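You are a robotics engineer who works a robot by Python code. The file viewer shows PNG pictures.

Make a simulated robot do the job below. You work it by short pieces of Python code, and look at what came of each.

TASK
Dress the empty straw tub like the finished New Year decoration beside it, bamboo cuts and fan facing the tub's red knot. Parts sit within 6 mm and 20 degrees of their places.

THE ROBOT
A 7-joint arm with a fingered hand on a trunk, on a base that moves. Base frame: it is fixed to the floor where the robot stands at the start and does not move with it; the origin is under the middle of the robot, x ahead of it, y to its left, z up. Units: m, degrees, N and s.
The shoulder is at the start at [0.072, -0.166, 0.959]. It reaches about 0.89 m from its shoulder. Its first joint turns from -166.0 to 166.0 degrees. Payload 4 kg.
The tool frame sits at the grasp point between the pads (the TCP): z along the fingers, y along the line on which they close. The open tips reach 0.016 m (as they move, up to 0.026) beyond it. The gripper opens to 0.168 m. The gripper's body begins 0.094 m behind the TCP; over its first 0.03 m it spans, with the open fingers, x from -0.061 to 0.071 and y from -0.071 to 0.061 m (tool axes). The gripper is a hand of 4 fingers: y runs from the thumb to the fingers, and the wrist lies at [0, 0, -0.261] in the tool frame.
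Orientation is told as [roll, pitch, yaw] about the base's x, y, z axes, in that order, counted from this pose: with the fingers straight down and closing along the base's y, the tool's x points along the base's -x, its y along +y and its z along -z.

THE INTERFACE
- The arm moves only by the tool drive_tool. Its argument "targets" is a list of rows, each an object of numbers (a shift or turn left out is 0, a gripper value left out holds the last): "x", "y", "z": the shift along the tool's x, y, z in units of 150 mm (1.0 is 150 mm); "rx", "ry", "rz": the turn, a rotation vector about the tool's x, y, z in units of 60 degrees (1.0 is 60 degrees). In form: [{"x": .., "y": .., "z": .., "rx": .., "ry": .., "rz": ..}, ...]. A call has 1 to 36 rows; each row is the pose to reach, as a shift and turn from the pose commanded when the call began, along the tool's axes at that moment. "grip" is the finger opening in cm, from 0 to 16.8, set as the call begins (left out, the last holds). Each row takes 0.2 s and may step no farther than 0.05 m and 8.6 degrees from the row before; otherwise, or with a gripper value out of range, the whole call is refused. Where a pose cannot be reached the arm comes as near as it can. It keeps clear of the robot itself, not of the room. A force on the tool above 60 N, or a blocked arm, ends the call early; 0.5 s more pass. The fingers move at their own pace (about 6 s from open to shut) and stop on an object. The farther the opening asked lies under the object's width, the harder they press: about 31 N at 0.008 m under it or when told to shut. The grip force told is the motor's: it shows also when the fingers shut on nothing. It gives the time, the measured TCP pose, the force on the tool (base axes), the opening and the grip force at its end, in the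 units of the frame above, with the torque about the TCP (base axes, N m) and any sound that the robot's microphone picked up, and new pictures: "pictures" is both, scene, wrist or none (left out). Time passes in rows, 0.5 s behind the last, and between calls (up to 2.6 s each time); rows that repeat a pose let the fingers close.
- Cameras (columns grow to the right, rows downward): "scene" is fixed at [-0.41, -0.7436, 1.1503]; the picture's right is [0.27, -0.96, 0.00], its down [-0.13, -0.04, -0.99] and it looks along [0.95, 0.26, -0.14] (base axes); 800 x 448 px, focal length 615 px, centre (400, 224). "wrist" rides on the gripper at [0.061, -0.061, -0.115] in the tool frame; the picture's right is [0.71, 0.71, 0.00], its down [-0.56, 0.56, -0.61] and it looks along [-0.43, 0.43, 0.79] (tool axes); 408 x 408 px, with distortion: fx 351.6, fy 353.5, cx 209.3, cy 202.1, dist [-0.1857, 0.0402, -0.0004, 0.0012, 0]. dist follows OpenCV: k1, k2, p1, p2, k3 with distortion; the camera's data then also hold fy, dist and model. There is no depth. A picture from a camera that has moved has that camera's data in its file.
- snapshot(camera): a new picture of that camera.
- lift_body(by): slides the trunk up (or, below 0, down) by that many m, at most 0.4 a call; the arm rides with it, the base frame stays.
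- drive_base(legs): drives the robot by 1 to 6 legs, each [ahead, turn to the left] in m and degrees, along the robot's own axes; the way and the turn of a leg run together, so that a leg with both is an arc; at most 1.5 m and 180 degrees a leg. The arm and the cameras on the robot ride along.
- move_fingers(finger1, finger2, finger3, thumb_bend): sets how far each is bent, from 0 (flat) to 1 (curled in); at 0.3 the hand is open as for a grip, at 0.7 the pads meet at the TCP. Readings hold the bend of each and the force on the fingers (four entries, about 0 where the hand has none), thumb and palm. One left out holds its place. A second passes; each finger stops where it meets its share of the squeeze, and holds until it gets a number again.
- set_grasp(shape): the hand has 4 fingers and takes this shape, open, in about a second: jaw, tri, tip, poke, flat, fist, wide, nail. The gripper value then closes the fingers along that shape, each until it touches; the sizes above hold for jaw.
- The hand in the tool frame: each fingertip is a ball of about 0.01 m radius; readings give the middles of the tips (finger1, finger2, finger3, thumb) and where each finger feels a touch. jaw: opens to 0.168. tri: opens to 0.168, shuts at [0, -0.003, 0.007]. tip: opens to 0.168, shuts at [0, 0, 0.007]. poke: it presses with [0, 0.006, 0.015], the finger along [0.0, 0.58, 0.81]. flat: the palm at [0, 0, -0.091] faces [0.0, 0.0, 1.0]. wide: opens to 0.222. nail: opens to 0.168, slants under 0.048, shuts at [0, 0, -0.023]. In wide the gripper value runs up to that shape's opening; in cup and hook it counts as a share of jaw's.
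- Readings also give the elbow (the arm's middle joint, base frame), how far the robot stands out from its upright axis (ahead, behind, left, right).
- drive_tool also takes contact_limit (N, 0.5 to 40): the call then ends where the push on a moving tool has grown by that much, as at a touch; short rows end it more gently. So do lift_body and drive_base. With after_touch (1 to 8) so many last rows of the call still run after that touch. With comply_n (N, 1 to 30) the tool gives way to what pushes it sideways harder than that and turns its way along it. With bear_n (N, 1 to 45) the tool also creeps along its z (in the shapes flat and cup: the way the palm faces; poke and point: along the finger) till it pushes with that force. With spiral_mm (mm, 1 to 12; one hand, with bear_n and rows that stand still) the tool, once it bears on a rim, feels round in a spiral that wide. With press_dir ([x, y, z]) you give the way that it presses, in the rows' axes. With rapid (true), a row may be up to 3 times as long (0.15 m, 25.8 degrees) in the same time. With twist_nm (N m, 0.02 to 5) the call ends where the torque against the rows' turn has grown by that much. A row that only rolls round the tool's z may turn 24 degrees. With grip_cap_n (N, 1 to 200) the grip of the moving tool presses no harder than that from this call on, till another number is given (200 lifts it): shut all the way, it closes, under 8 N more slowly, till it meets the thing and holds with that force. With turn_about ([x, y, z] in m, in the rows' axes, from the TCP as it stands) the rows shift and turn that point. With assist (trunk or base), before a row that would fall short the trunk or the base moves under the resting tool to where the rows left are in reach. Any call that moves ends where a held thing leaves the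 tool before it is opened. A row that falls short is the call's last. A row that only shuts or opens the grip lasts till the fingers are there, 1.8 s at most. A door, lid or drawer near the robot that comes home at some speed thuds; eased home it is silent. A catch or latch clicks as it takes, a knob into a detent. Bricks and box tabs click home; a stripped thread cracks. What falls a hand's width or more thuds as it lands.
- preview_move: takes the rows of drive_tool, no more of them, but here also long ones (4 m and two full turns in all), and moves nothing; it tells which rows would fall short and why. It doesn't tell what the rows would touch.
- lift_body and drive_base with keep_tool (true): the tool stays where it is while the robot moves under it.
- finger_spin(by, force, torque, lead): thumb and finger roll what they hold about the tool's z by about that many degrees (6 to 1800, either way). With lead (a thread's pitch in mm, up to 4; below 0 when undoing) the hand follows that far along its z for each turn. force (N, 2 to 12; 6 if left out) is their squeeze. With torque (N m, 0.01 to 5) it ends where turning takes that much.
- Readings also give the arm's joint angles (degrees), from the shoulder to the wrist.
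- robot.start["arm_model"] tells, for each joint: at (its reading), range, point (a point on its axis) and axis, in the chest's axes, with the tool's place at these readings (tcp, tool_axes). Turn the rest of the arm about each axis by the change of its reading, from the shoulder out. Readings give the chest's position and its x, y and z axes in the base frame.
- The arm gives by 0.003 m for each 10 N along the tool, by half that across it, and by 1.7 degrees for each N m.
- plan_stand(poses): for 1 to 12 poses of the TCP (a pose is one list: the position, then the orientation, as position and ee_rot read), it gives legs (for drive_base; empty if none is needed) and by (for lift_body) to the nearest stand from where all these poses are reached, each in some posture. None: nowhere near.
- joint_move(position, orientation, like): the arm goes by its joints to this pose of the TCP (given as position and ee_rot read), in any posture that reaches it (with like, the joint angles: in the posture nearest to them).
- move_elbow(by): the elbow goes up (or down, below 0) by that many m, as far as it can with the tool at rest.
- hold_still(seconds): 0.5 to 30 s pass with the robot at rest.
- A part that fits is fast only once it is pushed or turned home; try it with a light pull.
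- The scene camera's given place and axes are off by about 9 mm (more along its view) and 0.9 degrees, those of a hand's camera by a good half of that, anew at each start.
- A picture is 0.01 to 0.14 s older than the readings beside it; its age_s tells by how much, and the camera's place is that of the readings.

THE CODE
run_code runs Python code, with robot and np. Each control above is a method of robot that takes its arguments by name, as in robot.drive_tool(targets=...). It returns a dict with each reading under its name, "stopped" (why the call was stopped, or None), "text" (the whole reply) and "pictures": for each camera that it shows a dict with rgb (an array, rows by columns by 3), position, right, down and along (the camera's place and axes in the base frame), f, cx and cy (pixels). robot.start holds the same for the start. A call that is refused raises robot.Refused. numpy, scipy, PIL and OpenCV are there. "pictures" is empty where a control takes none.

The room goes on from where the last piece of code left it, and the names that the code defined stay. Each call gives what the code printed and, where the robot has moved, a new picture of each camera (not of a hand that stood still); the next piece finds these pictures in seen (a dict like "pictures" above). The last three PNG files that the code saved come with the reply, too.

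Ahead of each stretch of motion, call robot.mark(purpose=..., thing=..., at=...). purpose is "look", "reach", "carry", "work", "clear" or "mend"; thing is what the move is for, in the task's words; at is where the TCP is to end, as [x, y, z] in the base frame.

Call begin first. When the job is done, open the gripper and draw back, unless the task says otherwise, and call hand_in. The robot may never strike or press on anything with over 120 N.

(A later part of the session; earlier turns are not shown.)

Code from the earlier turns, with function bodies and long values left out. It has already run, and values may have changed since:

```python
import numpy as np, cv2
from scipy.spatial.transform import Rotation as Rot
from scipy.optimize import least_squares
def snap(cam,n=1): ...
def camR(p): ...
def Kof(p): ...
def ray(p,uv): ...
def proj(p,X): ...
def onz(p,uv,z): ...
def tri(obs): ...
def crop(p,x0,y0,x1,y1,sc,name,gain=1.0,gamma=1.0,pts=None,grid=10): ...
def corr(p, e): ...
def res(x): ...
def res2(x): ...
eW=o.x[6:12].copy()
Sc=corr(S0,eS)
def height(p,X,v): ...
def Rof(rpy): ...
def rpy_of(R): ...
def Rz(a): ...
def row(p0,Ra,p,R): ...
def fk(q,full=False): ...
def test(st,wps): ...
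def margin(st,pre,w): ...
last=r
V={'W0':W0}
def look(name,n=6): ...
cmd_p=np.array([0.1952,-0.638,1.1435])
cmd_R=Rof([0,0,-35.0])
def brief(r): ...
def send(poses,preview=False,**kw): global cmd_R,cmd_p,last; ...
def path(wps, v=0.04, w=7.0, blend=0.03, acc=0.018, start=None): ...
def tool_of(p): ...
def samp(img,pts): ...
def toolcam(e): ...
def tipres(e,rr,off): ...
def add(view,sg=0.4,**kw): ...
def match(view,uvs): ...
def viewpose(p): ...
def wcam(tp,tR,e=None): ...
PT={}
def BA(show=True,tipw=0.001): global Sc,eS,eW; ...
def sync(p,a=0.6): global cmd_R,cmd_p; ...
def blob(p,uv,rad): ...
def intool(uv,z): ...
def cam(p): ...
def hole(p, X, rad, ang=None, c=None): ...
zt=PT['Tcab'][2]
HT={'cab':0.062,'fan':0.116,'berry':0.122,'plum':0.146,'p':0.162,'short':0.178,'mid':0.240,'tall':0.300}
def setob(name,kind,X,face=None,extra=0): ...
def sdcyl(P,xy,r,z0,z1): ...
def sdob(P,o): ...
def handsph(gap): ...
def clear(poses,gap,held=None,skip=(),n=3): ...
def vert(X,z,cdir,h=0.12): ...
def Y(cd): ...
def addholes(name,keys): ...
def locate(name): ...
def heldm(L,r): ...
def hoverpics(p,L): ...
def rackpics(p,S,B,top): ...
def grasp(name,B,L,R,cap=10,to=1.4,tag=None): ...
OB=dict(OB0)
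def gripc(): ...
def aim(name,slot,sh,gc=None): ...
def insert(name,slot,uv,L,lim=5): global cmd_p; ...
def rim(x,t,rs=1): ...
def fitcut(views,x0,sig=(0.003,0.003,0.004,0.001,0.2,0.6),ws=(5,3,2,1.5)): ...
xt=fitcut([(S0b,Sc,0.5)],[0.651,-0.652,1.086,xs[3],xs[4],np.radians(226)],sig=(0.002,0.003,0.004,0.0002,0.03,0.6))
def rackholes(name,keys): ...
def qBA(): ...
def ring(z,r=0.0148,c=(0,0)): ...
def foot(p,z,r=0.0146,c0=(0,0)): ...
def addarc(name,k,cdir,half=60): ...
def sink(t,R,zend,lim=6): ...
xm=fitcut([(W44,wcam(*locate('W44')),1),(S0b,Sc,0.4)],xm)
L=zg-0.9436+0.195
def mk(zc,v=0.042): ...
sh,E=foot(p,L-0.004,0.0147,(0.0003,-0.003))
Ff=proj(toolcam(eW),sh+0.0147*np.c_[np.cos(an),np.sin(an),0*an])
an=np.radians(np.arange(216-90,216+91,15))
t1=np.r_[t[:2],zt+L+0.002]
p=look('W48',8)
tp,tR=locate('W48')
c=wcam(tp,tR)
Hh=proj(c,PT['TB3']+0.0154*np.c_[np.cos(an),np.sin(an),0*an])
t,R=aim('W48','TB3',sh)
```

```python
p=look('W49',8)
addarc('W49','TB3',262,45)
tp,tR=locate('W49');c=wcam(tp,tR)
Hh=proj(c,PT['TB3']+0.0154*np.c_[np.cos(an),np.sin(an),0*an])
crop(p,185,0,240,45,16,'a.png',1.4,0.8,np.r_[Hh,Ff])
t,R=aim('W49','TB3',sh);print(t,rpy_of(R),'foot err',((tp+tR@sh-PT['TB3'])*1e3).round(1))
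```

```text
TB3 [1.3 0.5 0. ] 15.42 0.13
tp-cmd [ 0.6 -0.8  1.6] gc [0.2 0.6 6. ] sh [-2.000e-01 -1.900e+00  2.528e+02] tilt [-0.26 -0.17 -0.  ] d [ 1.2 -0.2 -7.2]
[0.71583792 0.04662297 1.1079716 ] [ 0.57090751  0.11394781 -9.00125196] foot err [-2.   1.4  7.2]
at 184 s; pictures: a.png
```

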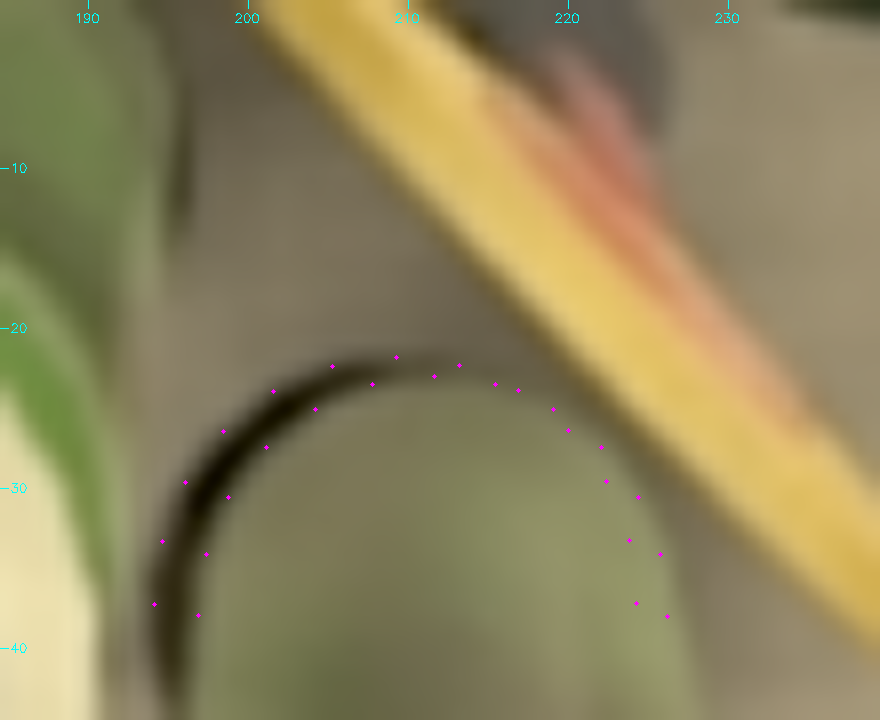

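```python
k=0.75
t2=cmd_p+k*(t-cmd_p);R2=Rot.from_rotvec(k*Rot.from_matrix(R@cmd_R.T).as_rotvec()).as_matrix()@cmd_R
zs=np.r_[t2[2]-0.0005,t2[2]-0.002,np.linspace(t2[2]-0.005,zt+L-0.064,14)]
r=send([(np.r_[t2[:2],z],R2) for z in zs],contact_limit=6)
if r['stopped']: cmd_p[2]=r['position'][2]-0.0005
print('depth',zt+L-r['position'][2])
p=look('W50',8);crop(p,130,0,310,135,5,'a.png')
```

```text
t 188.5 stop stopped in row 16: the force on the tool changed by as much as was asked; the commanded pose now lies on the row's line, as far along as the tool got pos [0.7161, 0.0466, 1.0449] rot [0.9, 0.4, -8.9] F [0.3, 0.3, 0.9] T [0.0, -0.01, 0.01] gap 0.0283 gf 17.8 ff [17.0, 17.6, 16.3, 0.0, 16.3, 0.0] 
   tips [[0.0223, 0.0005, 0.0057], [-0.0004, 0.022, 0.0059], [-0.0214, -0.0008, 0.006], [-0.0002, -0.0207, 0.005]] q [14.7, -101.1, 45.6, 42.4, 25.4, 91.5, -55.2] trunk [-0.588, 0.002]
   extra {'touch': [[0.0147, 0.0005, 0.006], [-0.0004, 0.0152, 0.0062], [-0.0142, 0.0003, 0.0061], [0.0017, -0.0136, 0.0045]], "joints allow a turn about the tool's z of": [280.0, -130.0], 'stopped in row 16': "the force on the tool changed by as much as was asked; the commanded pose now lies on the row's line, as far along as the tool got"}
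   meas-cmd mm [ 0.6 -0.1  2.9] deg [0.31 0.19 0.1 ]
depth 0.061071596045046306
at 188 s; pictures: scene, wrist, a.png
```

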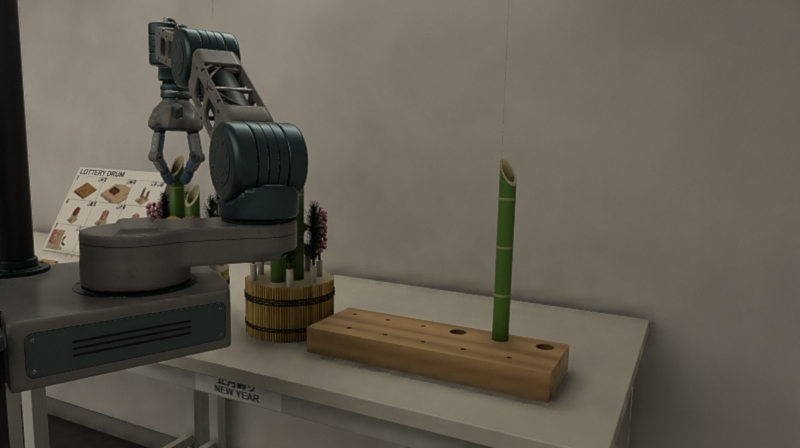

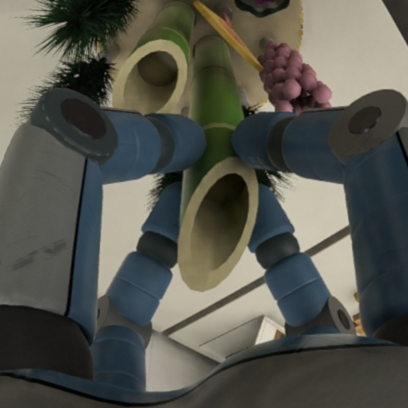

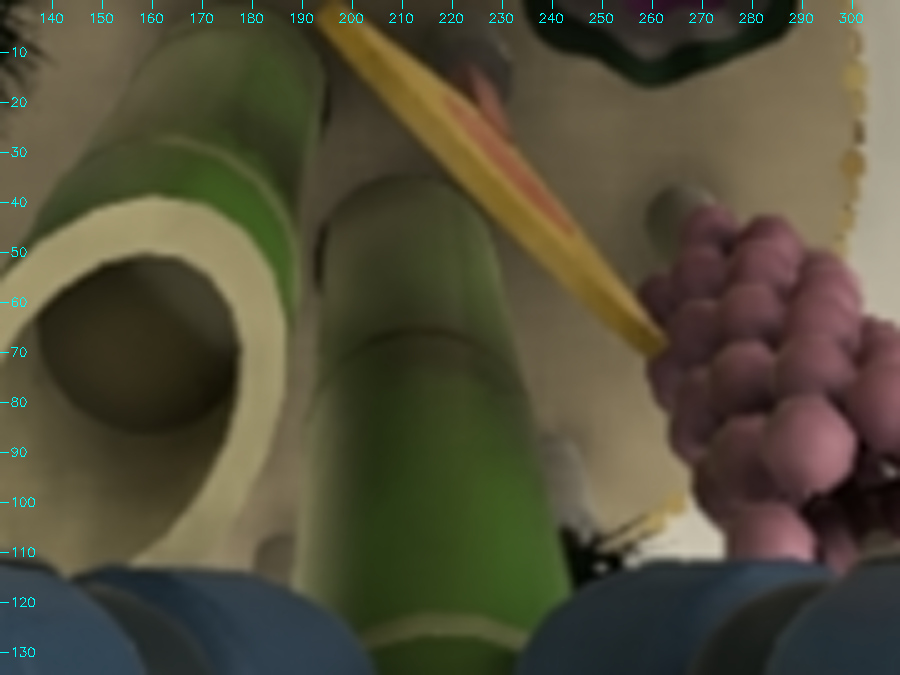

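```python
print(xm,xt,HT)
print(last['elbow'])
s=snap('scene',10)
x0=np.array([*PT['TB3'][:2],zt+0.218,xm[3],xm[4],np.radians(171)])
xmT=fitcut([(V['W50'],cam(V['W50']),1),(s,Sc,1)],x0);print(xmT,np.degrees(xmT[5]))
tt=np.radians(np.arange(0,360,15))
crop(V['W50'],150,140,290,300,5,'a.png',1,1,proj(cam(V['W50']),rim(xmT,tt)))
crop(s,140,140,230,230,9,'b.png',1.3,0.8,proj(Sc,rim(xmT,tt)))
```

```text
[ 0.63588174 -0.7305192   1.02564958  0.01483552  1.50468452  2.27071313] [ 0.65103395 -0.65152409  1.08520823  0.01479272  1.48323472  3.96548697] {'cab': 0.062, 'fan': 0.116, 'berry': 0.122, 'plum': 0.146, 'p': 0.16, 'short': 0.178, 'mid': 0.24, 'tall': 0.3}
[0.5147, -0.1584, 1.2601]
[0.7176 0.0476 1.0674 0.0149 1.473 ] face 169.6 med res 0.71
[0.71757732 0.04755952 1.06740816 0.01493767 1.4729582  2.95991879] 169.59085410656004
at 188 s; pictures: a.png, b.png
```

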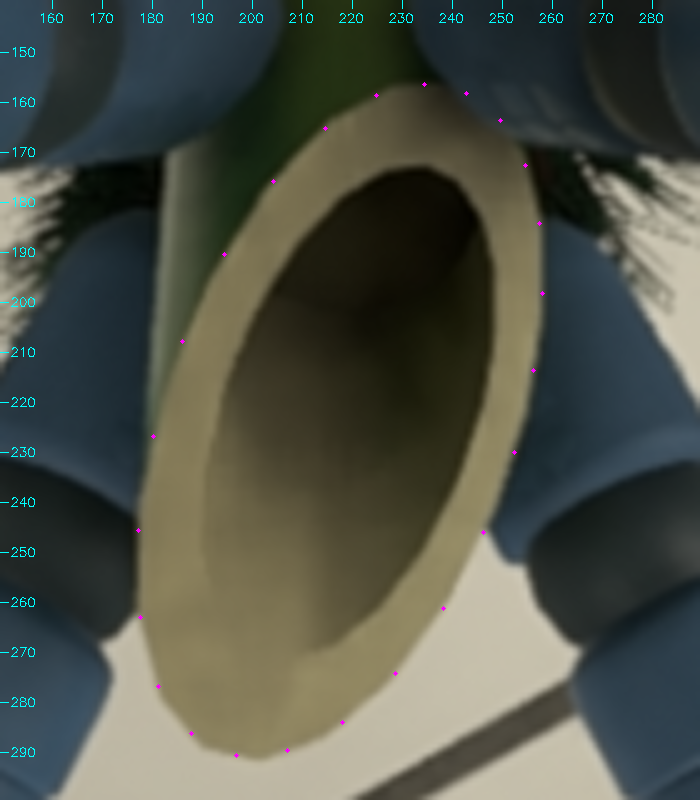

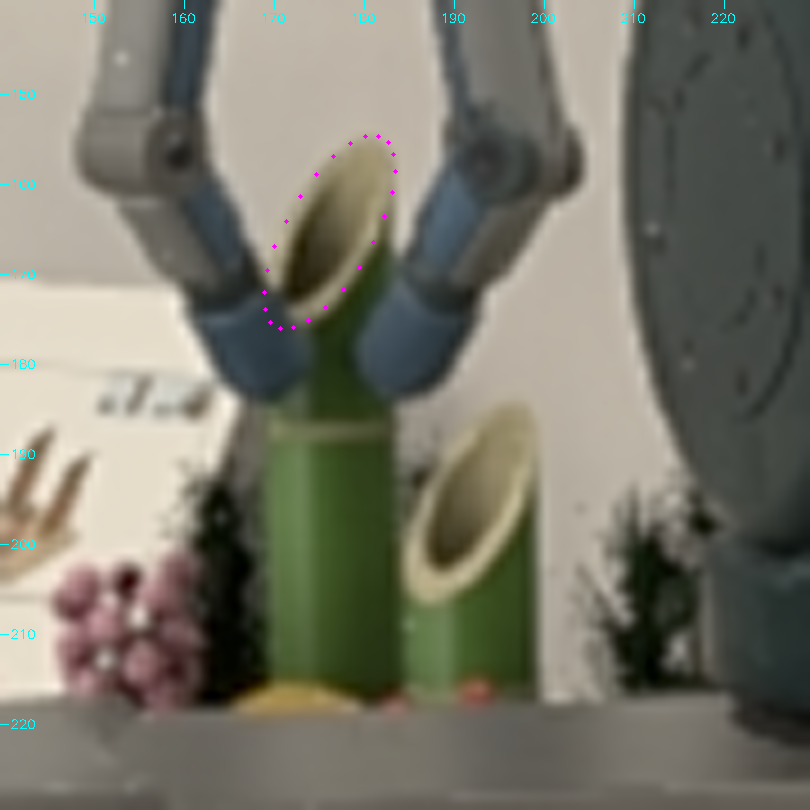

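```python
for g in(0.042,0.05,0.056): print(g,clear([(cmd_p,cmd_R)],g))
setob('mid','mid',PT['TB3'],171)
Ht=PT['TB2']
for c_ in(0,10,22,30,36):
    print(c_,clear(vert(Ht,1.1045,c_,0.08),0.028),clear(vert(Ht,1.1045,c_,0.08),0.044))
cr=84
G=np.array([xt[0],xt[1],1.063])
ps=[(cmd_p.copy(),cmd_R)]*2+path([(cmd_p+[0,0,0.105],Y(216)),(np.array([0.785,-0.10,1.155]),Y(185)),(np.array([0.785,-0.32,1.155]),Y(145)),(np.r_[G[:2],1.145],Y(cr))],blend=[0.03,0.08,0.1],v=0.045,acc=0.012)
print(len(ps),clear([(cmd_p,cmd_R)]+ps,0.052,n=5),clear(ps[6:],0.052,n=5))
print(send(ps,preview=True))
for p_,R_ in ps[:9]: print(p_.round(3))
```

```text
0.042 [('short', 7.7), ('p1', 18.6), ('p3', 21.1)]
0.05 [('short', 7.7), ('p1', 18.7), ('p3', 20.0)]
0.056 [('short', 7.7), ('p1', 18.7), ('p3', 19.3)]
0 [('mid', -1.6), ('short', 60.3), ('p3', 78.3)] [('mid', -1.8), ('short', 60.0), ('p2', 78.2)]
10 [('mid', -1.6), ('short', 60.7), ('p3', 78.3)] [('mid', 0.5), ('short', 60.4), ('p3', 78.2)]
22 [('mid', -1.0), ('short', 61.3), ('p3', 78.3)] [('mid', 2.3), ('short', 61.2), ('p3', 78.2)]
30 [('mid', 0.2), ('short', 60.8), ('p3', 78.4)] [('mid', 3.0), ('short', 60.5), ('p3', 78.2)]
36 [('mid', 1.4), ('short', 60.5), ('p2', 78.4)] [('mid', 3.1), ('short', 60.2), ('p2', 78.1)]
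27 [('short', 7.7), ('mid', 8.6), ('p1', 18.7), ('p3', 19.7), ('tall', 20.4)] [('tall', 20.4), ('mid', 46.4), ('MTB2', 62.2), ('MTB3', 70.2), ('short', 106.4)]
every row is in reach
fingertips at the last pose, as now bent (base frame): [[0.668, -0.638, 1.141], [0.664, -0.669, 1.141], [0.634, -0.665, 1.141], [0.637, -0.636, 1.142]]
[0.716 0.047 1.044]
[0.716 0.047 1.044]
[0.716 0.047 1.053]
[0.716 0.047 1.072]
[0.716 0.047 1.104]
[0.719 0.039 1.145]
[0.735 0.007 1.151]
[ 0.75  -0.026  1.152]
[ 0.764 -0.058  1.153]
at 188 s; pictures: scene, wrist
```

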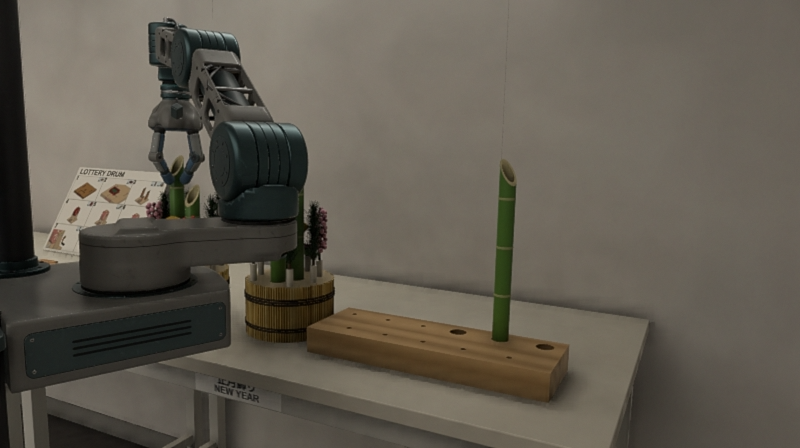

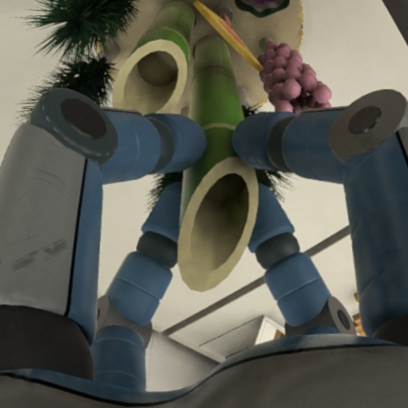

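```python
up=cmd_p+[0.0005,0,0.082]
robot.mark(purpose='clear',thing='middle bamboo',at=[float(v) for v in up])
r=send([(cmd_p.copy(),cmd_R)]*3+path([(up,Y(216))],v=0.035,acc=0.012),grip=5.2)
look('W51',6)
assert not r['stopped'] and r['finger_gap']>0.045
G=np.array([xt[0],xt[1],1.0645])
robot.mark(purpose='reach',thing='tall bamboo',at=[float(v) for v in G])
ps=path([(np.array([0.78,-0.09,1.155]),Y(185)),(np.array([0.78,-0.32,1.155]),Y(145)),(np.r_[G[:2],1.142],Y(cr))],blend=[0.08,0.1],v=0.045,acc=0.012)
cl=clear([(cmd_p,cmd_R)]+ps,0.052,n=4);print(cl);assert cl[0][1]>12
r=send(ps)
p=look('W52',8);s=snap('scene',10)
xt2=fitcut([(p,cam(p),1),(s,Sc,1)],xt)
crop(p,140,20,280,160,6,'a.png',1,1,proj(cam(p),rim(xt2,tt)))
crop(s,120,130,260,300,5,'b.png',1.3,0.8)
crop(V['W51'],100,0,320,200,4,'c.png')
```

```text
t 191.5 stop None pos [0.7172, 0.0457, 1.1282] rot [0.0, 0.0, -8.9] F [0.3, -0.5, 0.0] T [0.01, 0.0, 0.03] gap 0.0529 gf 0.0 ff [0.0, 0.0, 0.0, 0.1, 0.0, 0.0] 
   tips [[0.0354, 0.0002, 0.0067], [-0.0004, 0.0366, 0.0074], [-0.036, -0.0006, 0.006], [-0.0007, -0.0351, 0.0062]] q [-28.4, -53.1, 12.6, 77.3, 16.1, 90.0, -50.6] trunk [-0.588, 0.002]
   extra {"joints allow a turn about the tool's z of": [290.0, -180.0]}
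   meas-cmd mm [ 1.2 -1.   1.8] deg [0.  0.  0.1]
[('tall', 17.9), ('mid', 24.1), ('MTB2', 57.8), ('MTB3', 66.0)]
t 196.4 stop None pos [0.6494, -0.6519, 1.1448] rot [0.1, -0.2, -141.2] F [-0.6, 0.4, 0.1] T [-0.01, 0.0, 0.0] gap 0.0529 gf 0.1 ff [0.0, 0.0, 0.0, 0.0, 0.1, 0.0] 
   tips [[0.0354, 0.0002, 0.0067], [-0.0004, 0.0366, 0.0074], [-0.036, -0.0006, 0.006], [-0.0007, -0.0351, 0.0062]] q [6.9, 12.7, 26.6, 53.9, -0.6, 99.4, -2.8] trunk [-0.588, 0.002]
   extra {"joints allow a turn about the tool's z of": [180.0, -180.0]}
   meas-cmd mm [-1.6 -0.4  2.8] deg [-0.2   0.09 -0.2 ]
[ 0.6499 -0.6526  1.0855  0.0148  1.4795] face 228.9 med res 0.56
at 196 s; pictures: scene, wrist, a.png, b.png, c.png
```

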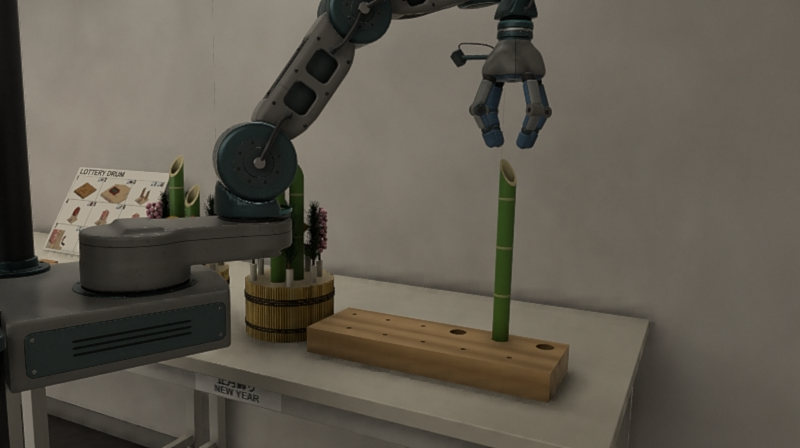

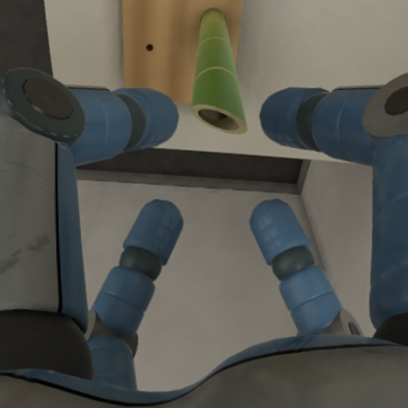

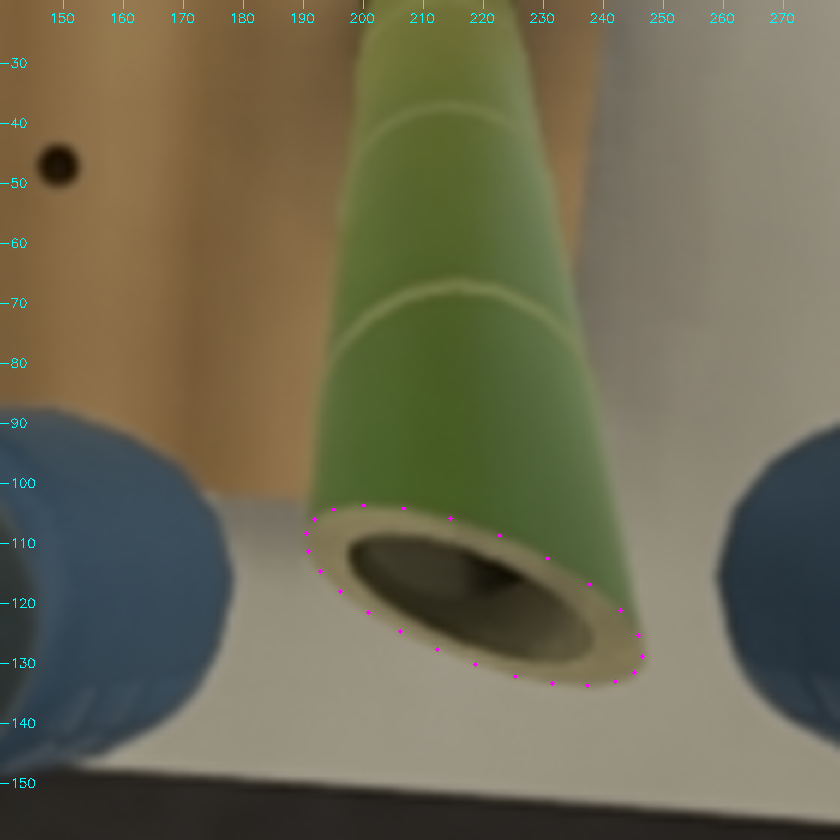

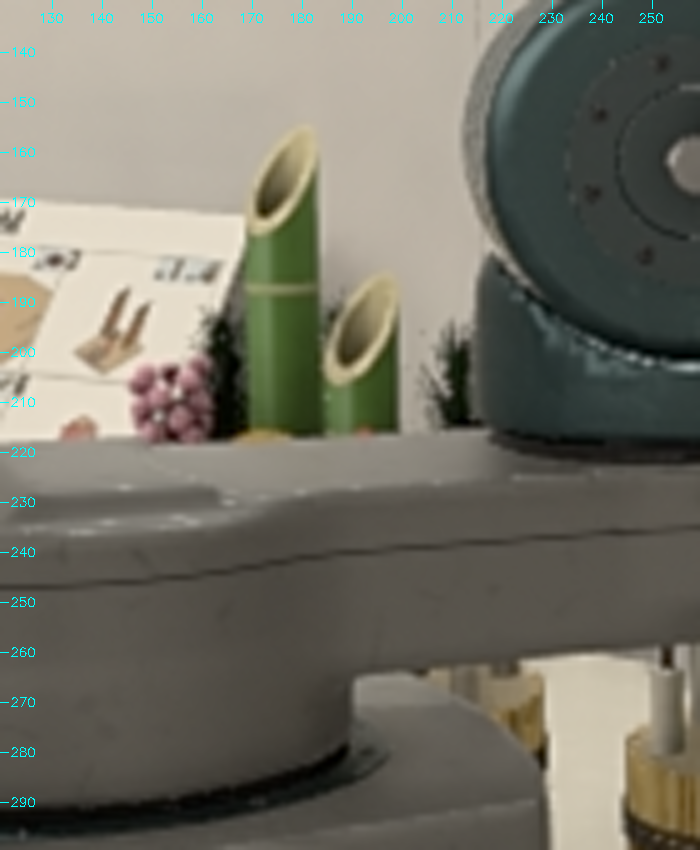

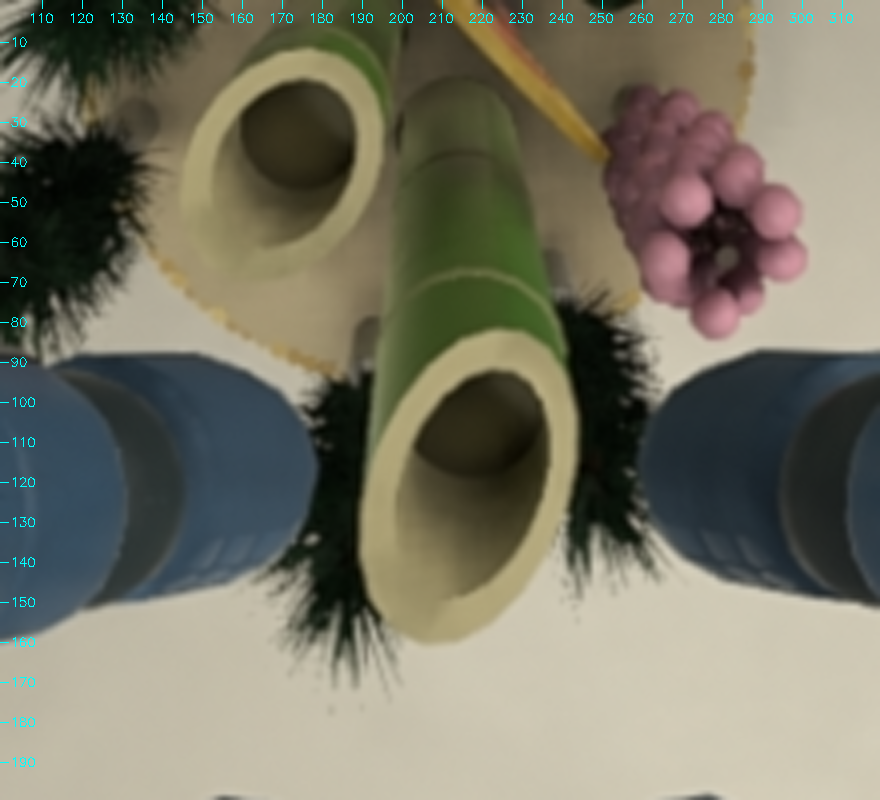

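```python
cr=87
off=np.array(last['position'])-cmd_p
G=np.array([xt2[0]-0.5*off[0],xt2[1]-0.5*off[1],1.0638])
r=send(path([(G,Y(cr))],v=0.03,acc=0.009))
p=look('W53',6);s=snap('scene',6)
xt3=fitcut([(p,cam(p),1),(s,Sc,1)],xt2)
tp,tR=viewpose(p);d=xt3[:2]-tp[:2];print(d*1e3,xt3[2]-tp[2])
if np.linalg.norm(d)<0.0025 and 0.018<xt3[2]-tp[2]<0.026:
    r=send([(cmd_p.copy(),cmd_R)]*6,grip=1.6,grip_cap_n=18)
p=look('W54',6);s=snap('scene',6)
crop(s,465,130,555,220,9,'b.png',1.3,0.8)
```

```text
t 198.1 stop None pos [0.6492, -0.6528, 1.0667] rot [-0.2, 0.0, -138.2] F [-0.3, -0.6, -0.4] T [0.03, -0.02, 0.03] gap 0.0529 gf 0.0 ff [0.1, 0.0, 0.0, 0.0, 0.0, 0.1] 
   tips [[0.0354, 0.0002, 0.0067], [-0.0004, 0.0366, 0.0074], [-0.036, -0.0006, 0.006], [-0.0007, -0.0351, 0.0062]] q [6.8, 12.8, 23.7, 74.0, 0.2, 82.4, -6.6] trunk [-0.588, 0.002]
   extra {"joints allow a turn about the tool's z of": [240.0, -170.0]}
   meas-cmd mm [-1.5 -0.4  2.9] deg [ 0.15  0.13 -0.2 ]
[ 0.6481 -0.6521  1.0852  0.0147  1.5056] face 228.5 med res 0.59
[-1.04189893  1.72258516] 0.017618679689193062
at 198 s; pictures: scene, wrist, b.png
```

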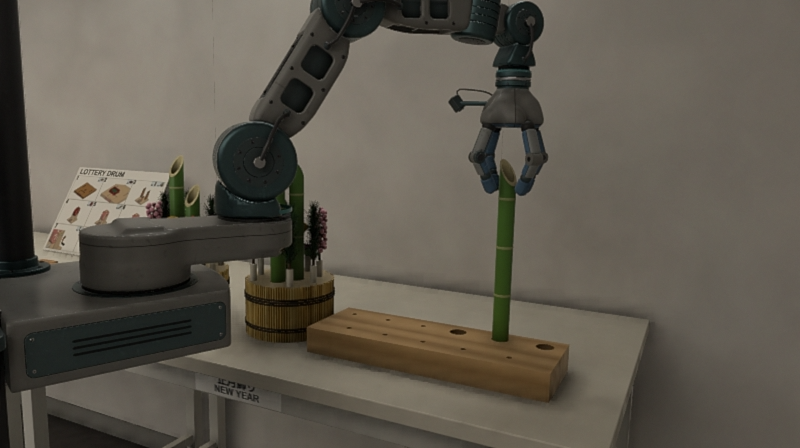

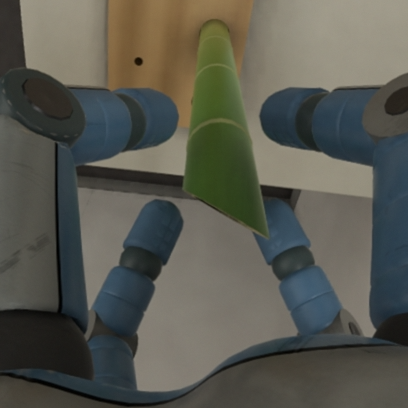

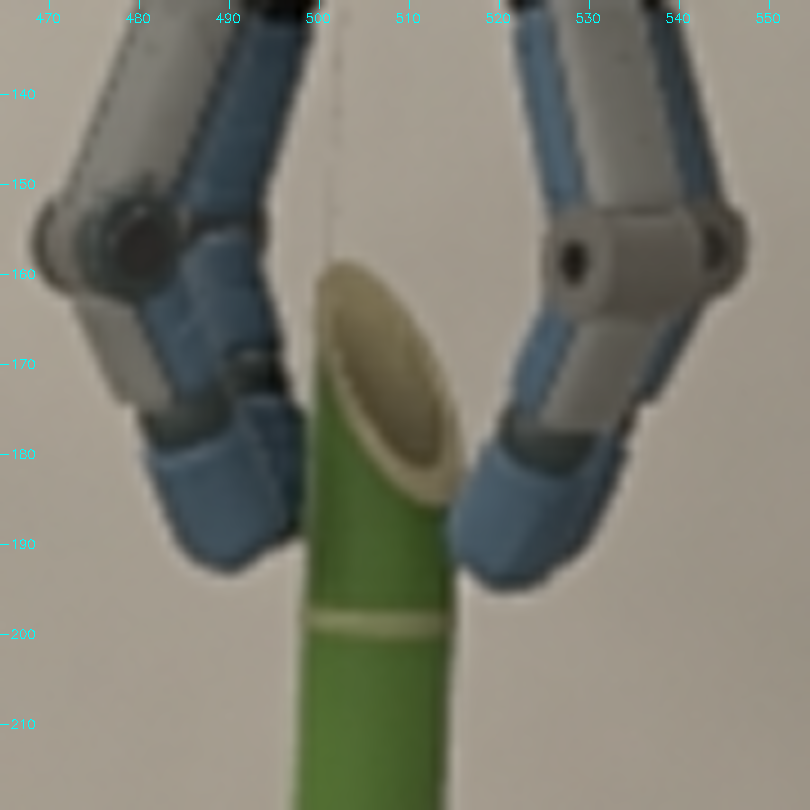

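```python
G=cmd_p+[-0.0005,0.001,-0.0033]
r=send([(G,Y(cr))]*6,grip=1.6,grip_cap_n=18)
p=look('W55',6);s=snap('scene',6)
xt3=fitcut([(p,cam(p),1),(s,Sc,1)],xt2)
tp,tR=viewpose(p);print((xt3[:3]-tp)*1e3)
crop(s,465,130,555,220,9,'b.png',1.3,0.8)
L=r['position'][2]-(xt[2]-0.278-0.0607);print('L',L)
H=PT['TB2'];zc=zt+L+0.02;print(zc)
OB.pop('tall',None)
ct=cr-57.5
up=np.r_[cmd_p[:2],0.7877+L+0.02]
def mk(zc,v=0.04,start=None):
    W_=[(np.array([0.70,-0.55,zc-0.03]),Y(cr-8)),(np.array([0.828,-0.36,zc-0.01]),Y(cr-25)),(np.array([0.828,-0.1,zc]),Y(ct+10)),(np.array([0.825,0.012,zc]),Y(ct+2)),(np.r_[H[:2],zc],Y(ct))]
    return path(W_,blend=[0.06,0.09,0.05,0.035],v=v,acc=0.005,start=start)
ps=mk(zc,start=(up,Y(cr)));print(len(ps),up)
print(clear([(up,Y(cr))]+ps,0.028,held=[(-0.03,L-0.004,0.0148)],n=8))
print(send([(up,Y(cr))]+ps,preview=True))
```

```text
t 199.3 stop None pos [0.6478, -0.6516, 1.0638] rot [-0.2, 0.0, -138.1] F [0.0, 0.2, 0.8] T [-0.03, -0.02, -0.03] gap 0.0259 gf 18.1 ff [15.7, 16.9, 15.6, 0.0, 17.0, 0.0] 
   tips [[0.0222, 0.0004, 0.0062], [0.0007, 0.0208, 0.007], [-0.0212, 0.0, 0.0061], [0.0003, -0.0209, 0.0066]] q [6.6, 13.0, 23.5, 74.9, 0.1, 81.6, -6.5] trunk [-0.588, 0.002]
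   extra {'mean force': [0.17, -0.29, 0.17], 'touch': [[0.0155, -0.0001, 0.0063], [0.0, 0.0154, 0.0072], [-0.0142, 0.0002, 0.0054], [-0.0008, -0.0145, 0.0057]], "joints allow a turn about the tool's z of": [240.0, -170.0]}
   meas-cmd mm [-2.4 -0.2  3.3] deg [ 0.15  0.13 -0.1 ]
[ 0.6467 -0.6463  1.0903  0.0145  1.5244] face 227.9 med res 1.74
[-2.6476659   5.64390094 25.86918446]
L 0.31729177412451737
1.1865030888337507
28 [ 0.65020552 -0.65138456  1.12499177]
[('p3', 6.2), ('p2', 7.9), ('tub', 9.5), ('mid', 10.6), ('short', 10.8), ('MTcab', 13.8), ('Mtub', 15.9), ('p1', 33.8)]
every row is in reach
fingertips at the last pose, as now bent (base frame): [[0.769, 0.015, 1.182], [0.742, 0.0, 1.181], [0.728, 0.026, 1.182], [0.754, 0.041, 1.182]]
at 199 s; pictures: scene, wrist, b.png
```

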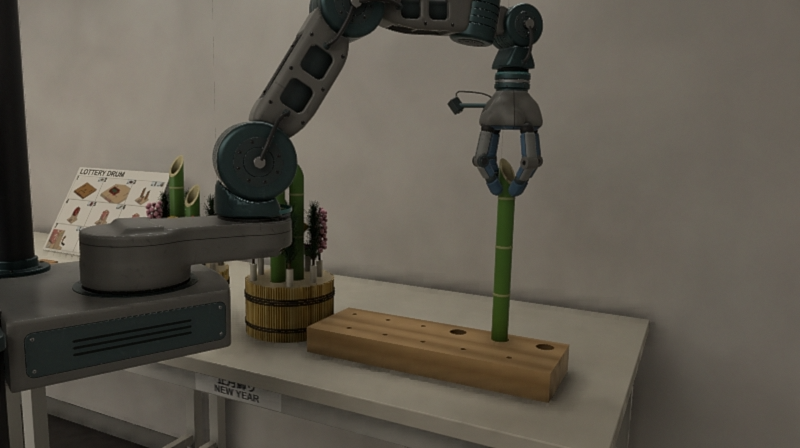

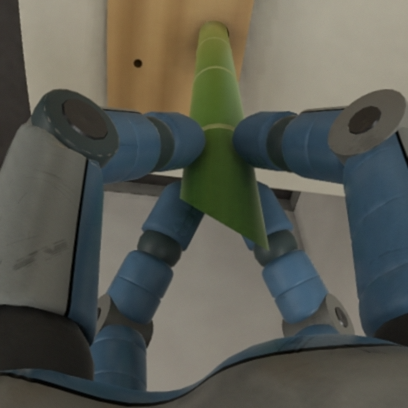

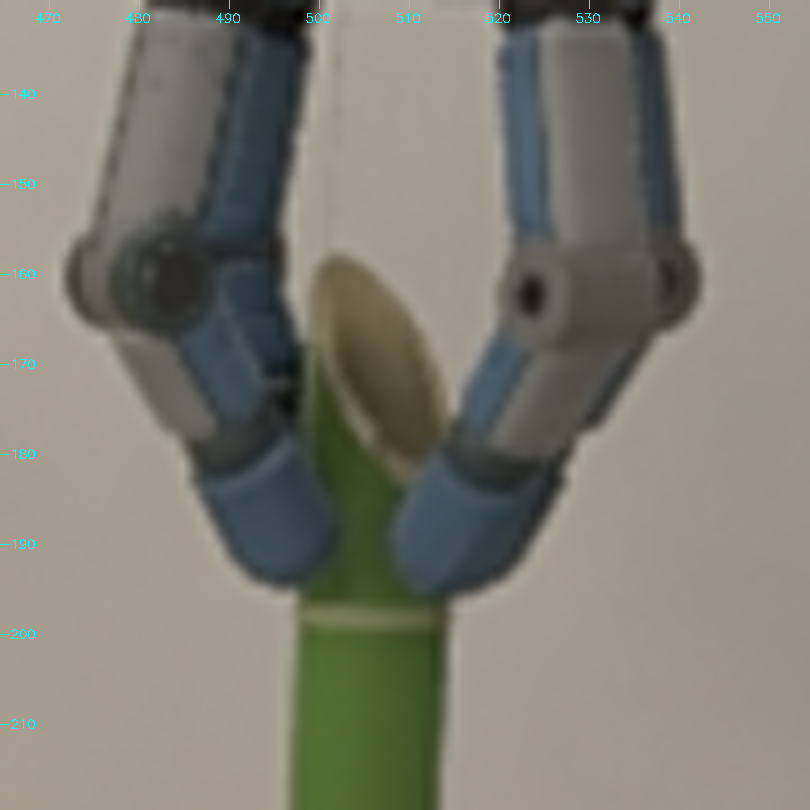

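```python
L=0.3162
robot.mark(purpose='carry',thing='tall bamboo',at=[float(H[0]),float(H[1]),float(zt+L-0.0607)])
r=send(path([(up,Y(cr))],v=0.014,acc=0.005))
p=look('W56',8);s=snap('scene',8)
sh,E=foot(p,L-0.004,0.0147,(0,-0.002))
crop(p,185,0,240,45,16,'a.png',1.4,0.8,E)
tp,tR=viewpose(p)
an=np.radians(np.arange(0,360,20))
crop(s,470,290,540,360,11,'b.png',1.3,0.8,proj(Sc,tp+tR@np.r_[sh[:2],L]+0.0135*np.c_[np.cos(an),np.sin(an),0*an]))
```

```text
t 201.3 stop None pos [0.6485, -0.6527, 1.1266] rot [-0.2, 0.0, -138.1] F [0.8, 0.5, -1.0] T [-0.03, 0.0, 0.02] gap 0.0259 gf 18.1 ff [15.8, 16.8, 15.6, 0.0, 17.2, 0.1] 
   tips [[0.0222, 0.0004, 0.0062], [0.0007, 0.0208, 0.007], [-0.0212, 0.0, 0.0061], [0.0003, -0.0209, 0.0066]] q [8.4, 10.7, 25.1, 59.9, -0.3, 95.1, -5.6] trunk [-0.588, 0.002]
   extra {'touch': [[0.0157, 0.0004, 0.0058], [0.0006, 0.0148, 0.007], [-0.014, 0.0002, 0.007], [-0.0004, -0.0157, 0.0056]], "joints allow a turn about the tool's z of": [180.0, -180.0]}
   meas-cmd mm [-1.7 -1.3  1.6] deg [ 0.15  0.13 -0.1 ]
foot [ 2.66 -4.87 13.28] res 0.42
at 201 s; pictures: scene, wrist, a.png, b.png
```

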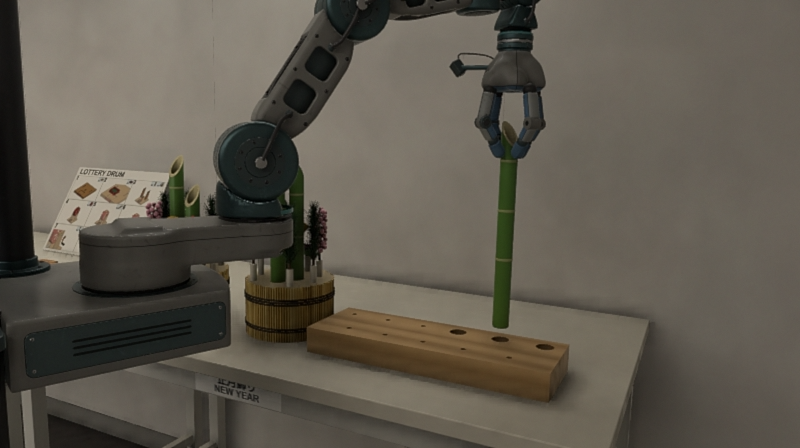

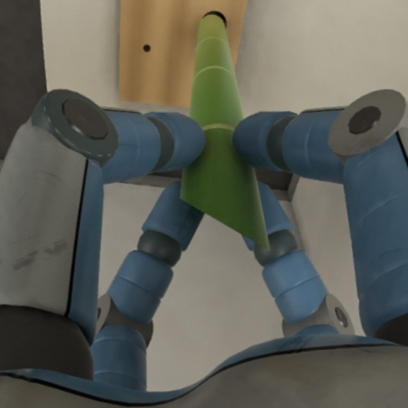

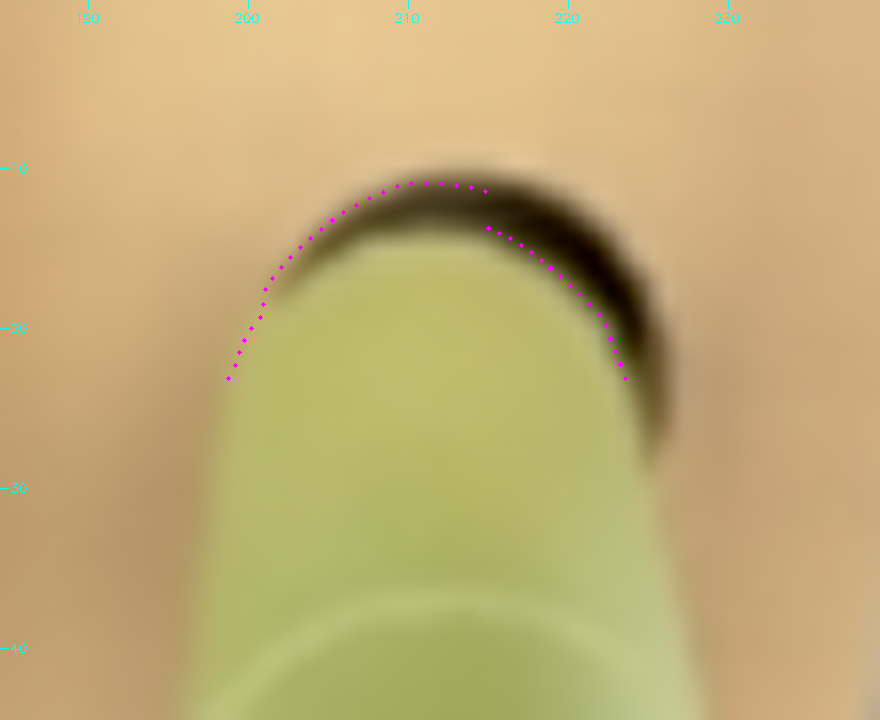

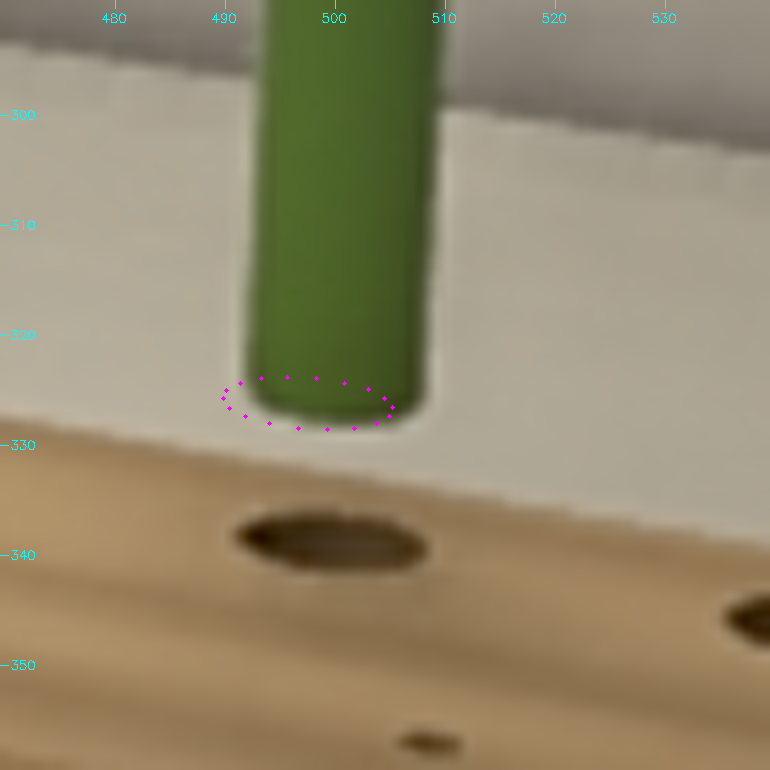

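```python
def footpts(uvs,z):
    E=np.array([intool(np.array(u,float),z) for u in uvs])
    o=least_squares(lambda y:np.linalg.norm(E[:,:2]-y,axis=1)-0.0147,[0,0],x_scale=0.001);print((o.x*1e3).round(2),(o.fun*1e3).round(2));return np.r_[o.x,z]
sh=footpts([(211.3,14.1),(223.2,23),(199.1,23),(204,16.8),(218.5,16.6)],L-0.004)
o_=-(Y(ct)@np.r_[sh[:2],0]);print(o_)
zc=zt+L+0.022
def mk(zc,v=0.04,start=None):
    W_=[(np.array([0.70,-0.55,zc-0.03]),Y(cr-8)),(np.array([0.83,-0.36,zc-0.01]),Y(cr-25)),(np.array([0.83,-0.1,zc]),Y(ct+10)),(np.array([0.828,0.011,zc])+o_,Y(ct+2)),(np.r_[H[:2],zc]+o_,Y(ct))]
    return path(W_,blend=[0.06,0.09,0.05,0.037],v=v,acc=0.004,start=start)
ps=mk(zc);print(len(ps))
cl=clear([(cmd_p,cmd_R)]+ps,0.028,held=[(-0.03,L-0.004,0.0148)],n=8);print(cl)
pv=send(ps,preview=True);print(pv)
if len(ps)<=36 and cl[0][1]>4.5 and pv.startswith('every row') and np.linalg.norm(o_)<0.004:
    r=send(ps)
    p=look('W57',8);crop(p,130,0,310,135,5,'a.png')
```

```text
[-0.77 -1.68] [ 0.21 -0.09  0.03 -0.22 -0.01]
[ 0.00029292 -0.0018237  -0.        ]
30
[('p2', 6.0), ('p3', 8.2), ('tub', 10.4), ('short', 10.4), ('mid', 12.0), ('MTcab', 15.7), ('Mtub', 18.0), ('p4', 32.4)]
every row is in reach
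fingertips at the last pose, as now bent (base frame): [[0.769, 0.013, 1.183], [0.743, -0.001, 1.182], [0.728, 0.025, 1.183], [0.754, 0.039, 1.183]]
t 207.6 stop None pos [0.7488, 0.0193, 1.1891] rot [-0.2, 0.2, 164.4] F [0.0, -1.1, -0.5] T [-0.02, 0.01, 0.01] gap 0.0258 gf 17.8 ff [15.7, 18.0, 15.4, 0.0, 17.2, 0.0] 
   tips [[0.0222, 0.0004, 0.0062], [0.0007, 0.0208, 0.007], [-0.0212, 0.0, 0.0061], [0.0003, -0.0209, 0.0066]] q [-59.6, 0.5, 8.8, 69.7, -0.1, 101.2, 129.8] trunk [-0.588, 0.002]
   extra {'touch': [[0.0155, -0.0002, 0.0056], [-0.0004, 0.0149, 0.0064], [-0.0137, 0.0003, 0.0062], [0.0001, -0.0149, 0.0056]], "joints allow a turn about the tool's z of": [50.0, -310.0]}
   meas-cmd mm [ 0.8 -0.3  1.7] deg [ 0.14 -0.25 -0.1 ]
at 208 s; pictures: scene, wrist, a.png
```

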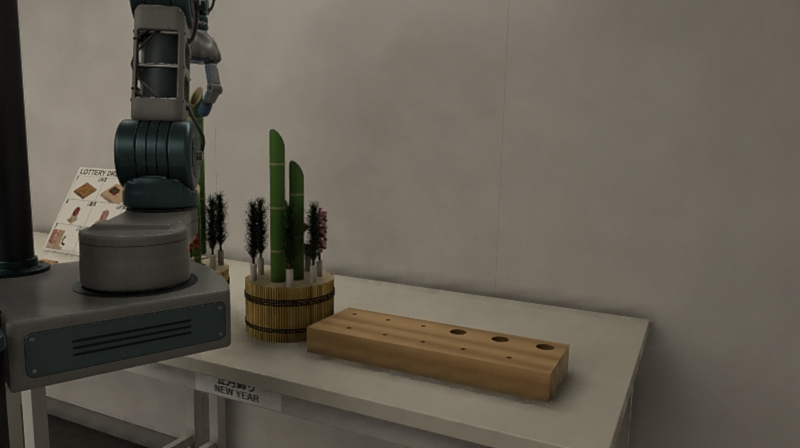

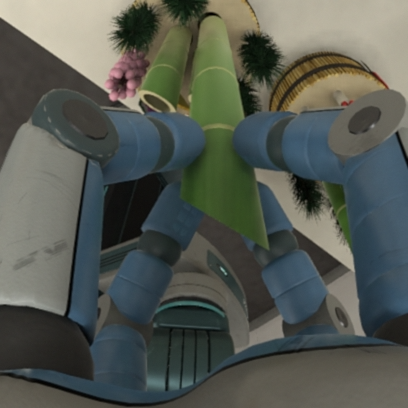

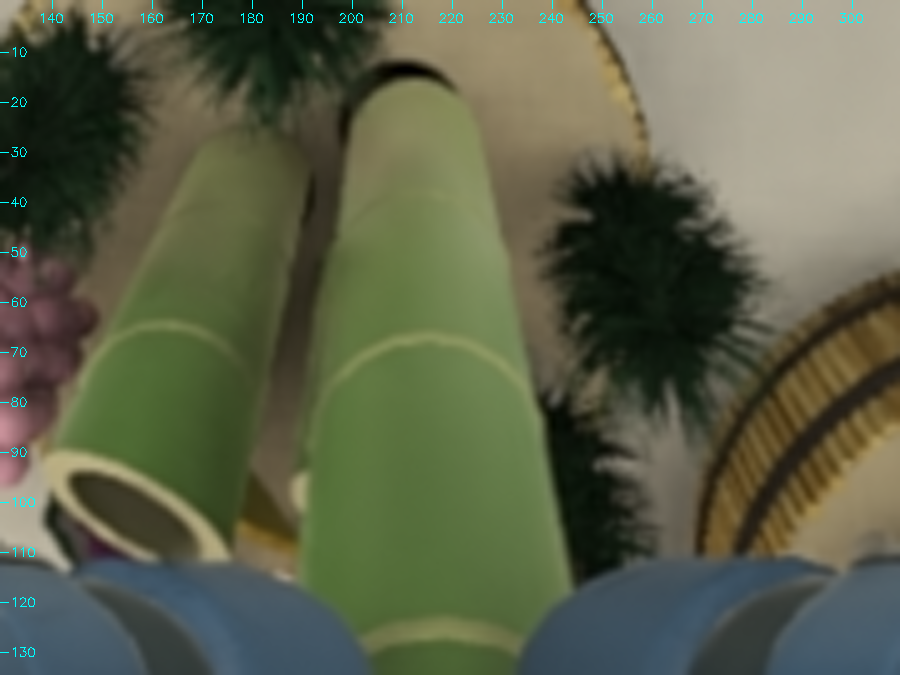

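```python
p=V['W57']
addarc('W57','TB2',ct,35)
tp,tR=locate('W57');c=wcam(tp,tR)
an=np.radians(np.arange(ct-90,ct+91,15))
Hh=proj(c,PT['TB2']+0.0154*np.c_[np.cos(an),np.sin(an),0*an])
af=np.radians(np.arange(-45-90,-45+91,15))
Ff=proj(toolcam(eW),sh+0.0147*np.c_[np.cos(af),np.sin(af),0*af])
crop(p,185,0,240,45,16,'a.png',1.2,0.8,np.r_[Hh,Ff])
t,R=aim('W57','TB2',sh);print(t,rpy_of(R),'foot err',((tp+tR@sh-PT['TB2'])*1e3).round(1))
```

```text
TB2 [1.3 0.2 0. ] 15.41 0.06
tp-cmd [ 1.2 -0.7  2.4] gc [ 0.7 -0.   6. ] sh [ -0.8  -1.7 312.2] tilt [-0.42  0.03  0.  ] d [ -2.2   2.7 -28. ]
[0.74576885 0.02226422 1.18741131] [4.13285599e-01 7.85626288e-02 1.64500283e+02] foot err [ 2.4 -0.4 28. ]
at 208 s; pictures: a.png
```

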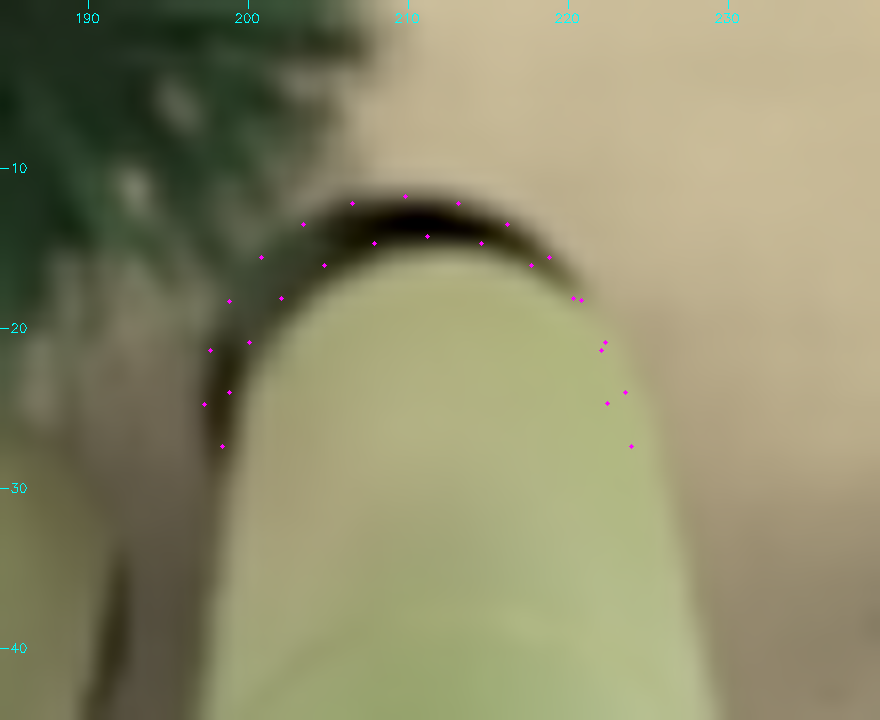

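```python
sh=footpts([(212.2,14.9),(199.8,24),(224.3,24),(204.5,17.7),(219,17)],L-0.004)
Ff=proj(toolcam(eW),sh+0.0147*np.c_[np.cos(af),np.sin(af),0*af])
t,R=aim('W57','TB2',sh)
r=send(path([(np.r_[t[:2],zt+L+0.002],R)],v=0.012,acc=0.008))
p=look('W58',8)
addarc('W58','TB2',ct,35)
tp,tR=locate('W58');c=wcam(tp,tR)
Hh=proj(c,PT['TB2']+0.0154*np.c_[np.cos(an),np.sin(an),0*an])
crop(p,185,0,240,45,16,'a.png',1.2,0.8,np.r_[Hh,Ff])
t,R=aim('W58','TB2',sh);print(t,rpy_of(R),'foot err',((tp+tR@sh-PT['TB2'])*1e3).round(1))
```

```text
[-0.58 -0.42] [ 0.08  0.13  0.03 -0.16 -0.  ]
tp-cmd [ 1.2 -0.7  2.4] gc [ 0.7 -0.   6. ] sh [ -0.6  -0.4 312.2] tilt [-0.18  0.01  0.  ] d [ -2.2   2.7 -28. ]
t 208.5 stop None pos [0.7463, 0.0222, 1.1678] rot [-0.2, 0.1, 164.5] F [-0.2, 0.1, -0.8] T [-0.02, -0.02, -0.01] gap 0.0258 gf 18.5 ff [15.7, 18.0, 15.6, 0.1, 17.2, 0.1] 
   tips [[0.0222, 0.0004, 0.0062], [0.0007, 0.0208, 0.007], [-0.0212, 0.0, 0.0061], [0.0003, -0.0209, 0.0066]] q [-60.0, 0.4, 7.2, 76.1, 0.0, 96.5, 130.1] trunk [-0.588, 0.002]
   extra {'touch': [[0.0149, 0.0002, 0.0063], [0.0002, 0.0152, 0.0072], [-0.0138, -0.0008, 0.0067], [0.0001, -0.0144, 0.0058]], "joints allow a turn about the tool's z of": [50.0, -320.0]}
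   meas-cmd mm [ 0.5 -0.   0.4] deg [ 0.35 -0.16  0.  ]
TB2 [1.1 0.5 0. ] 15.4 0.04
tp-cmd [ 1.  -1.5  1.2] gc [0.5 0.2 6. ] sh [ -0.6  -0.4 312.2] tilt [-0.25 -0.01 -0.  ] d [ 0.4  1.  -6.8]
[0.74615714 0.02320288 1.16741131] [4.22239047e-01 1.16284655e-01 1.64500407e+02] foot err [-0.4  0.4  6.8]
at 209 s; pictures: scene, wrist, a.png
```

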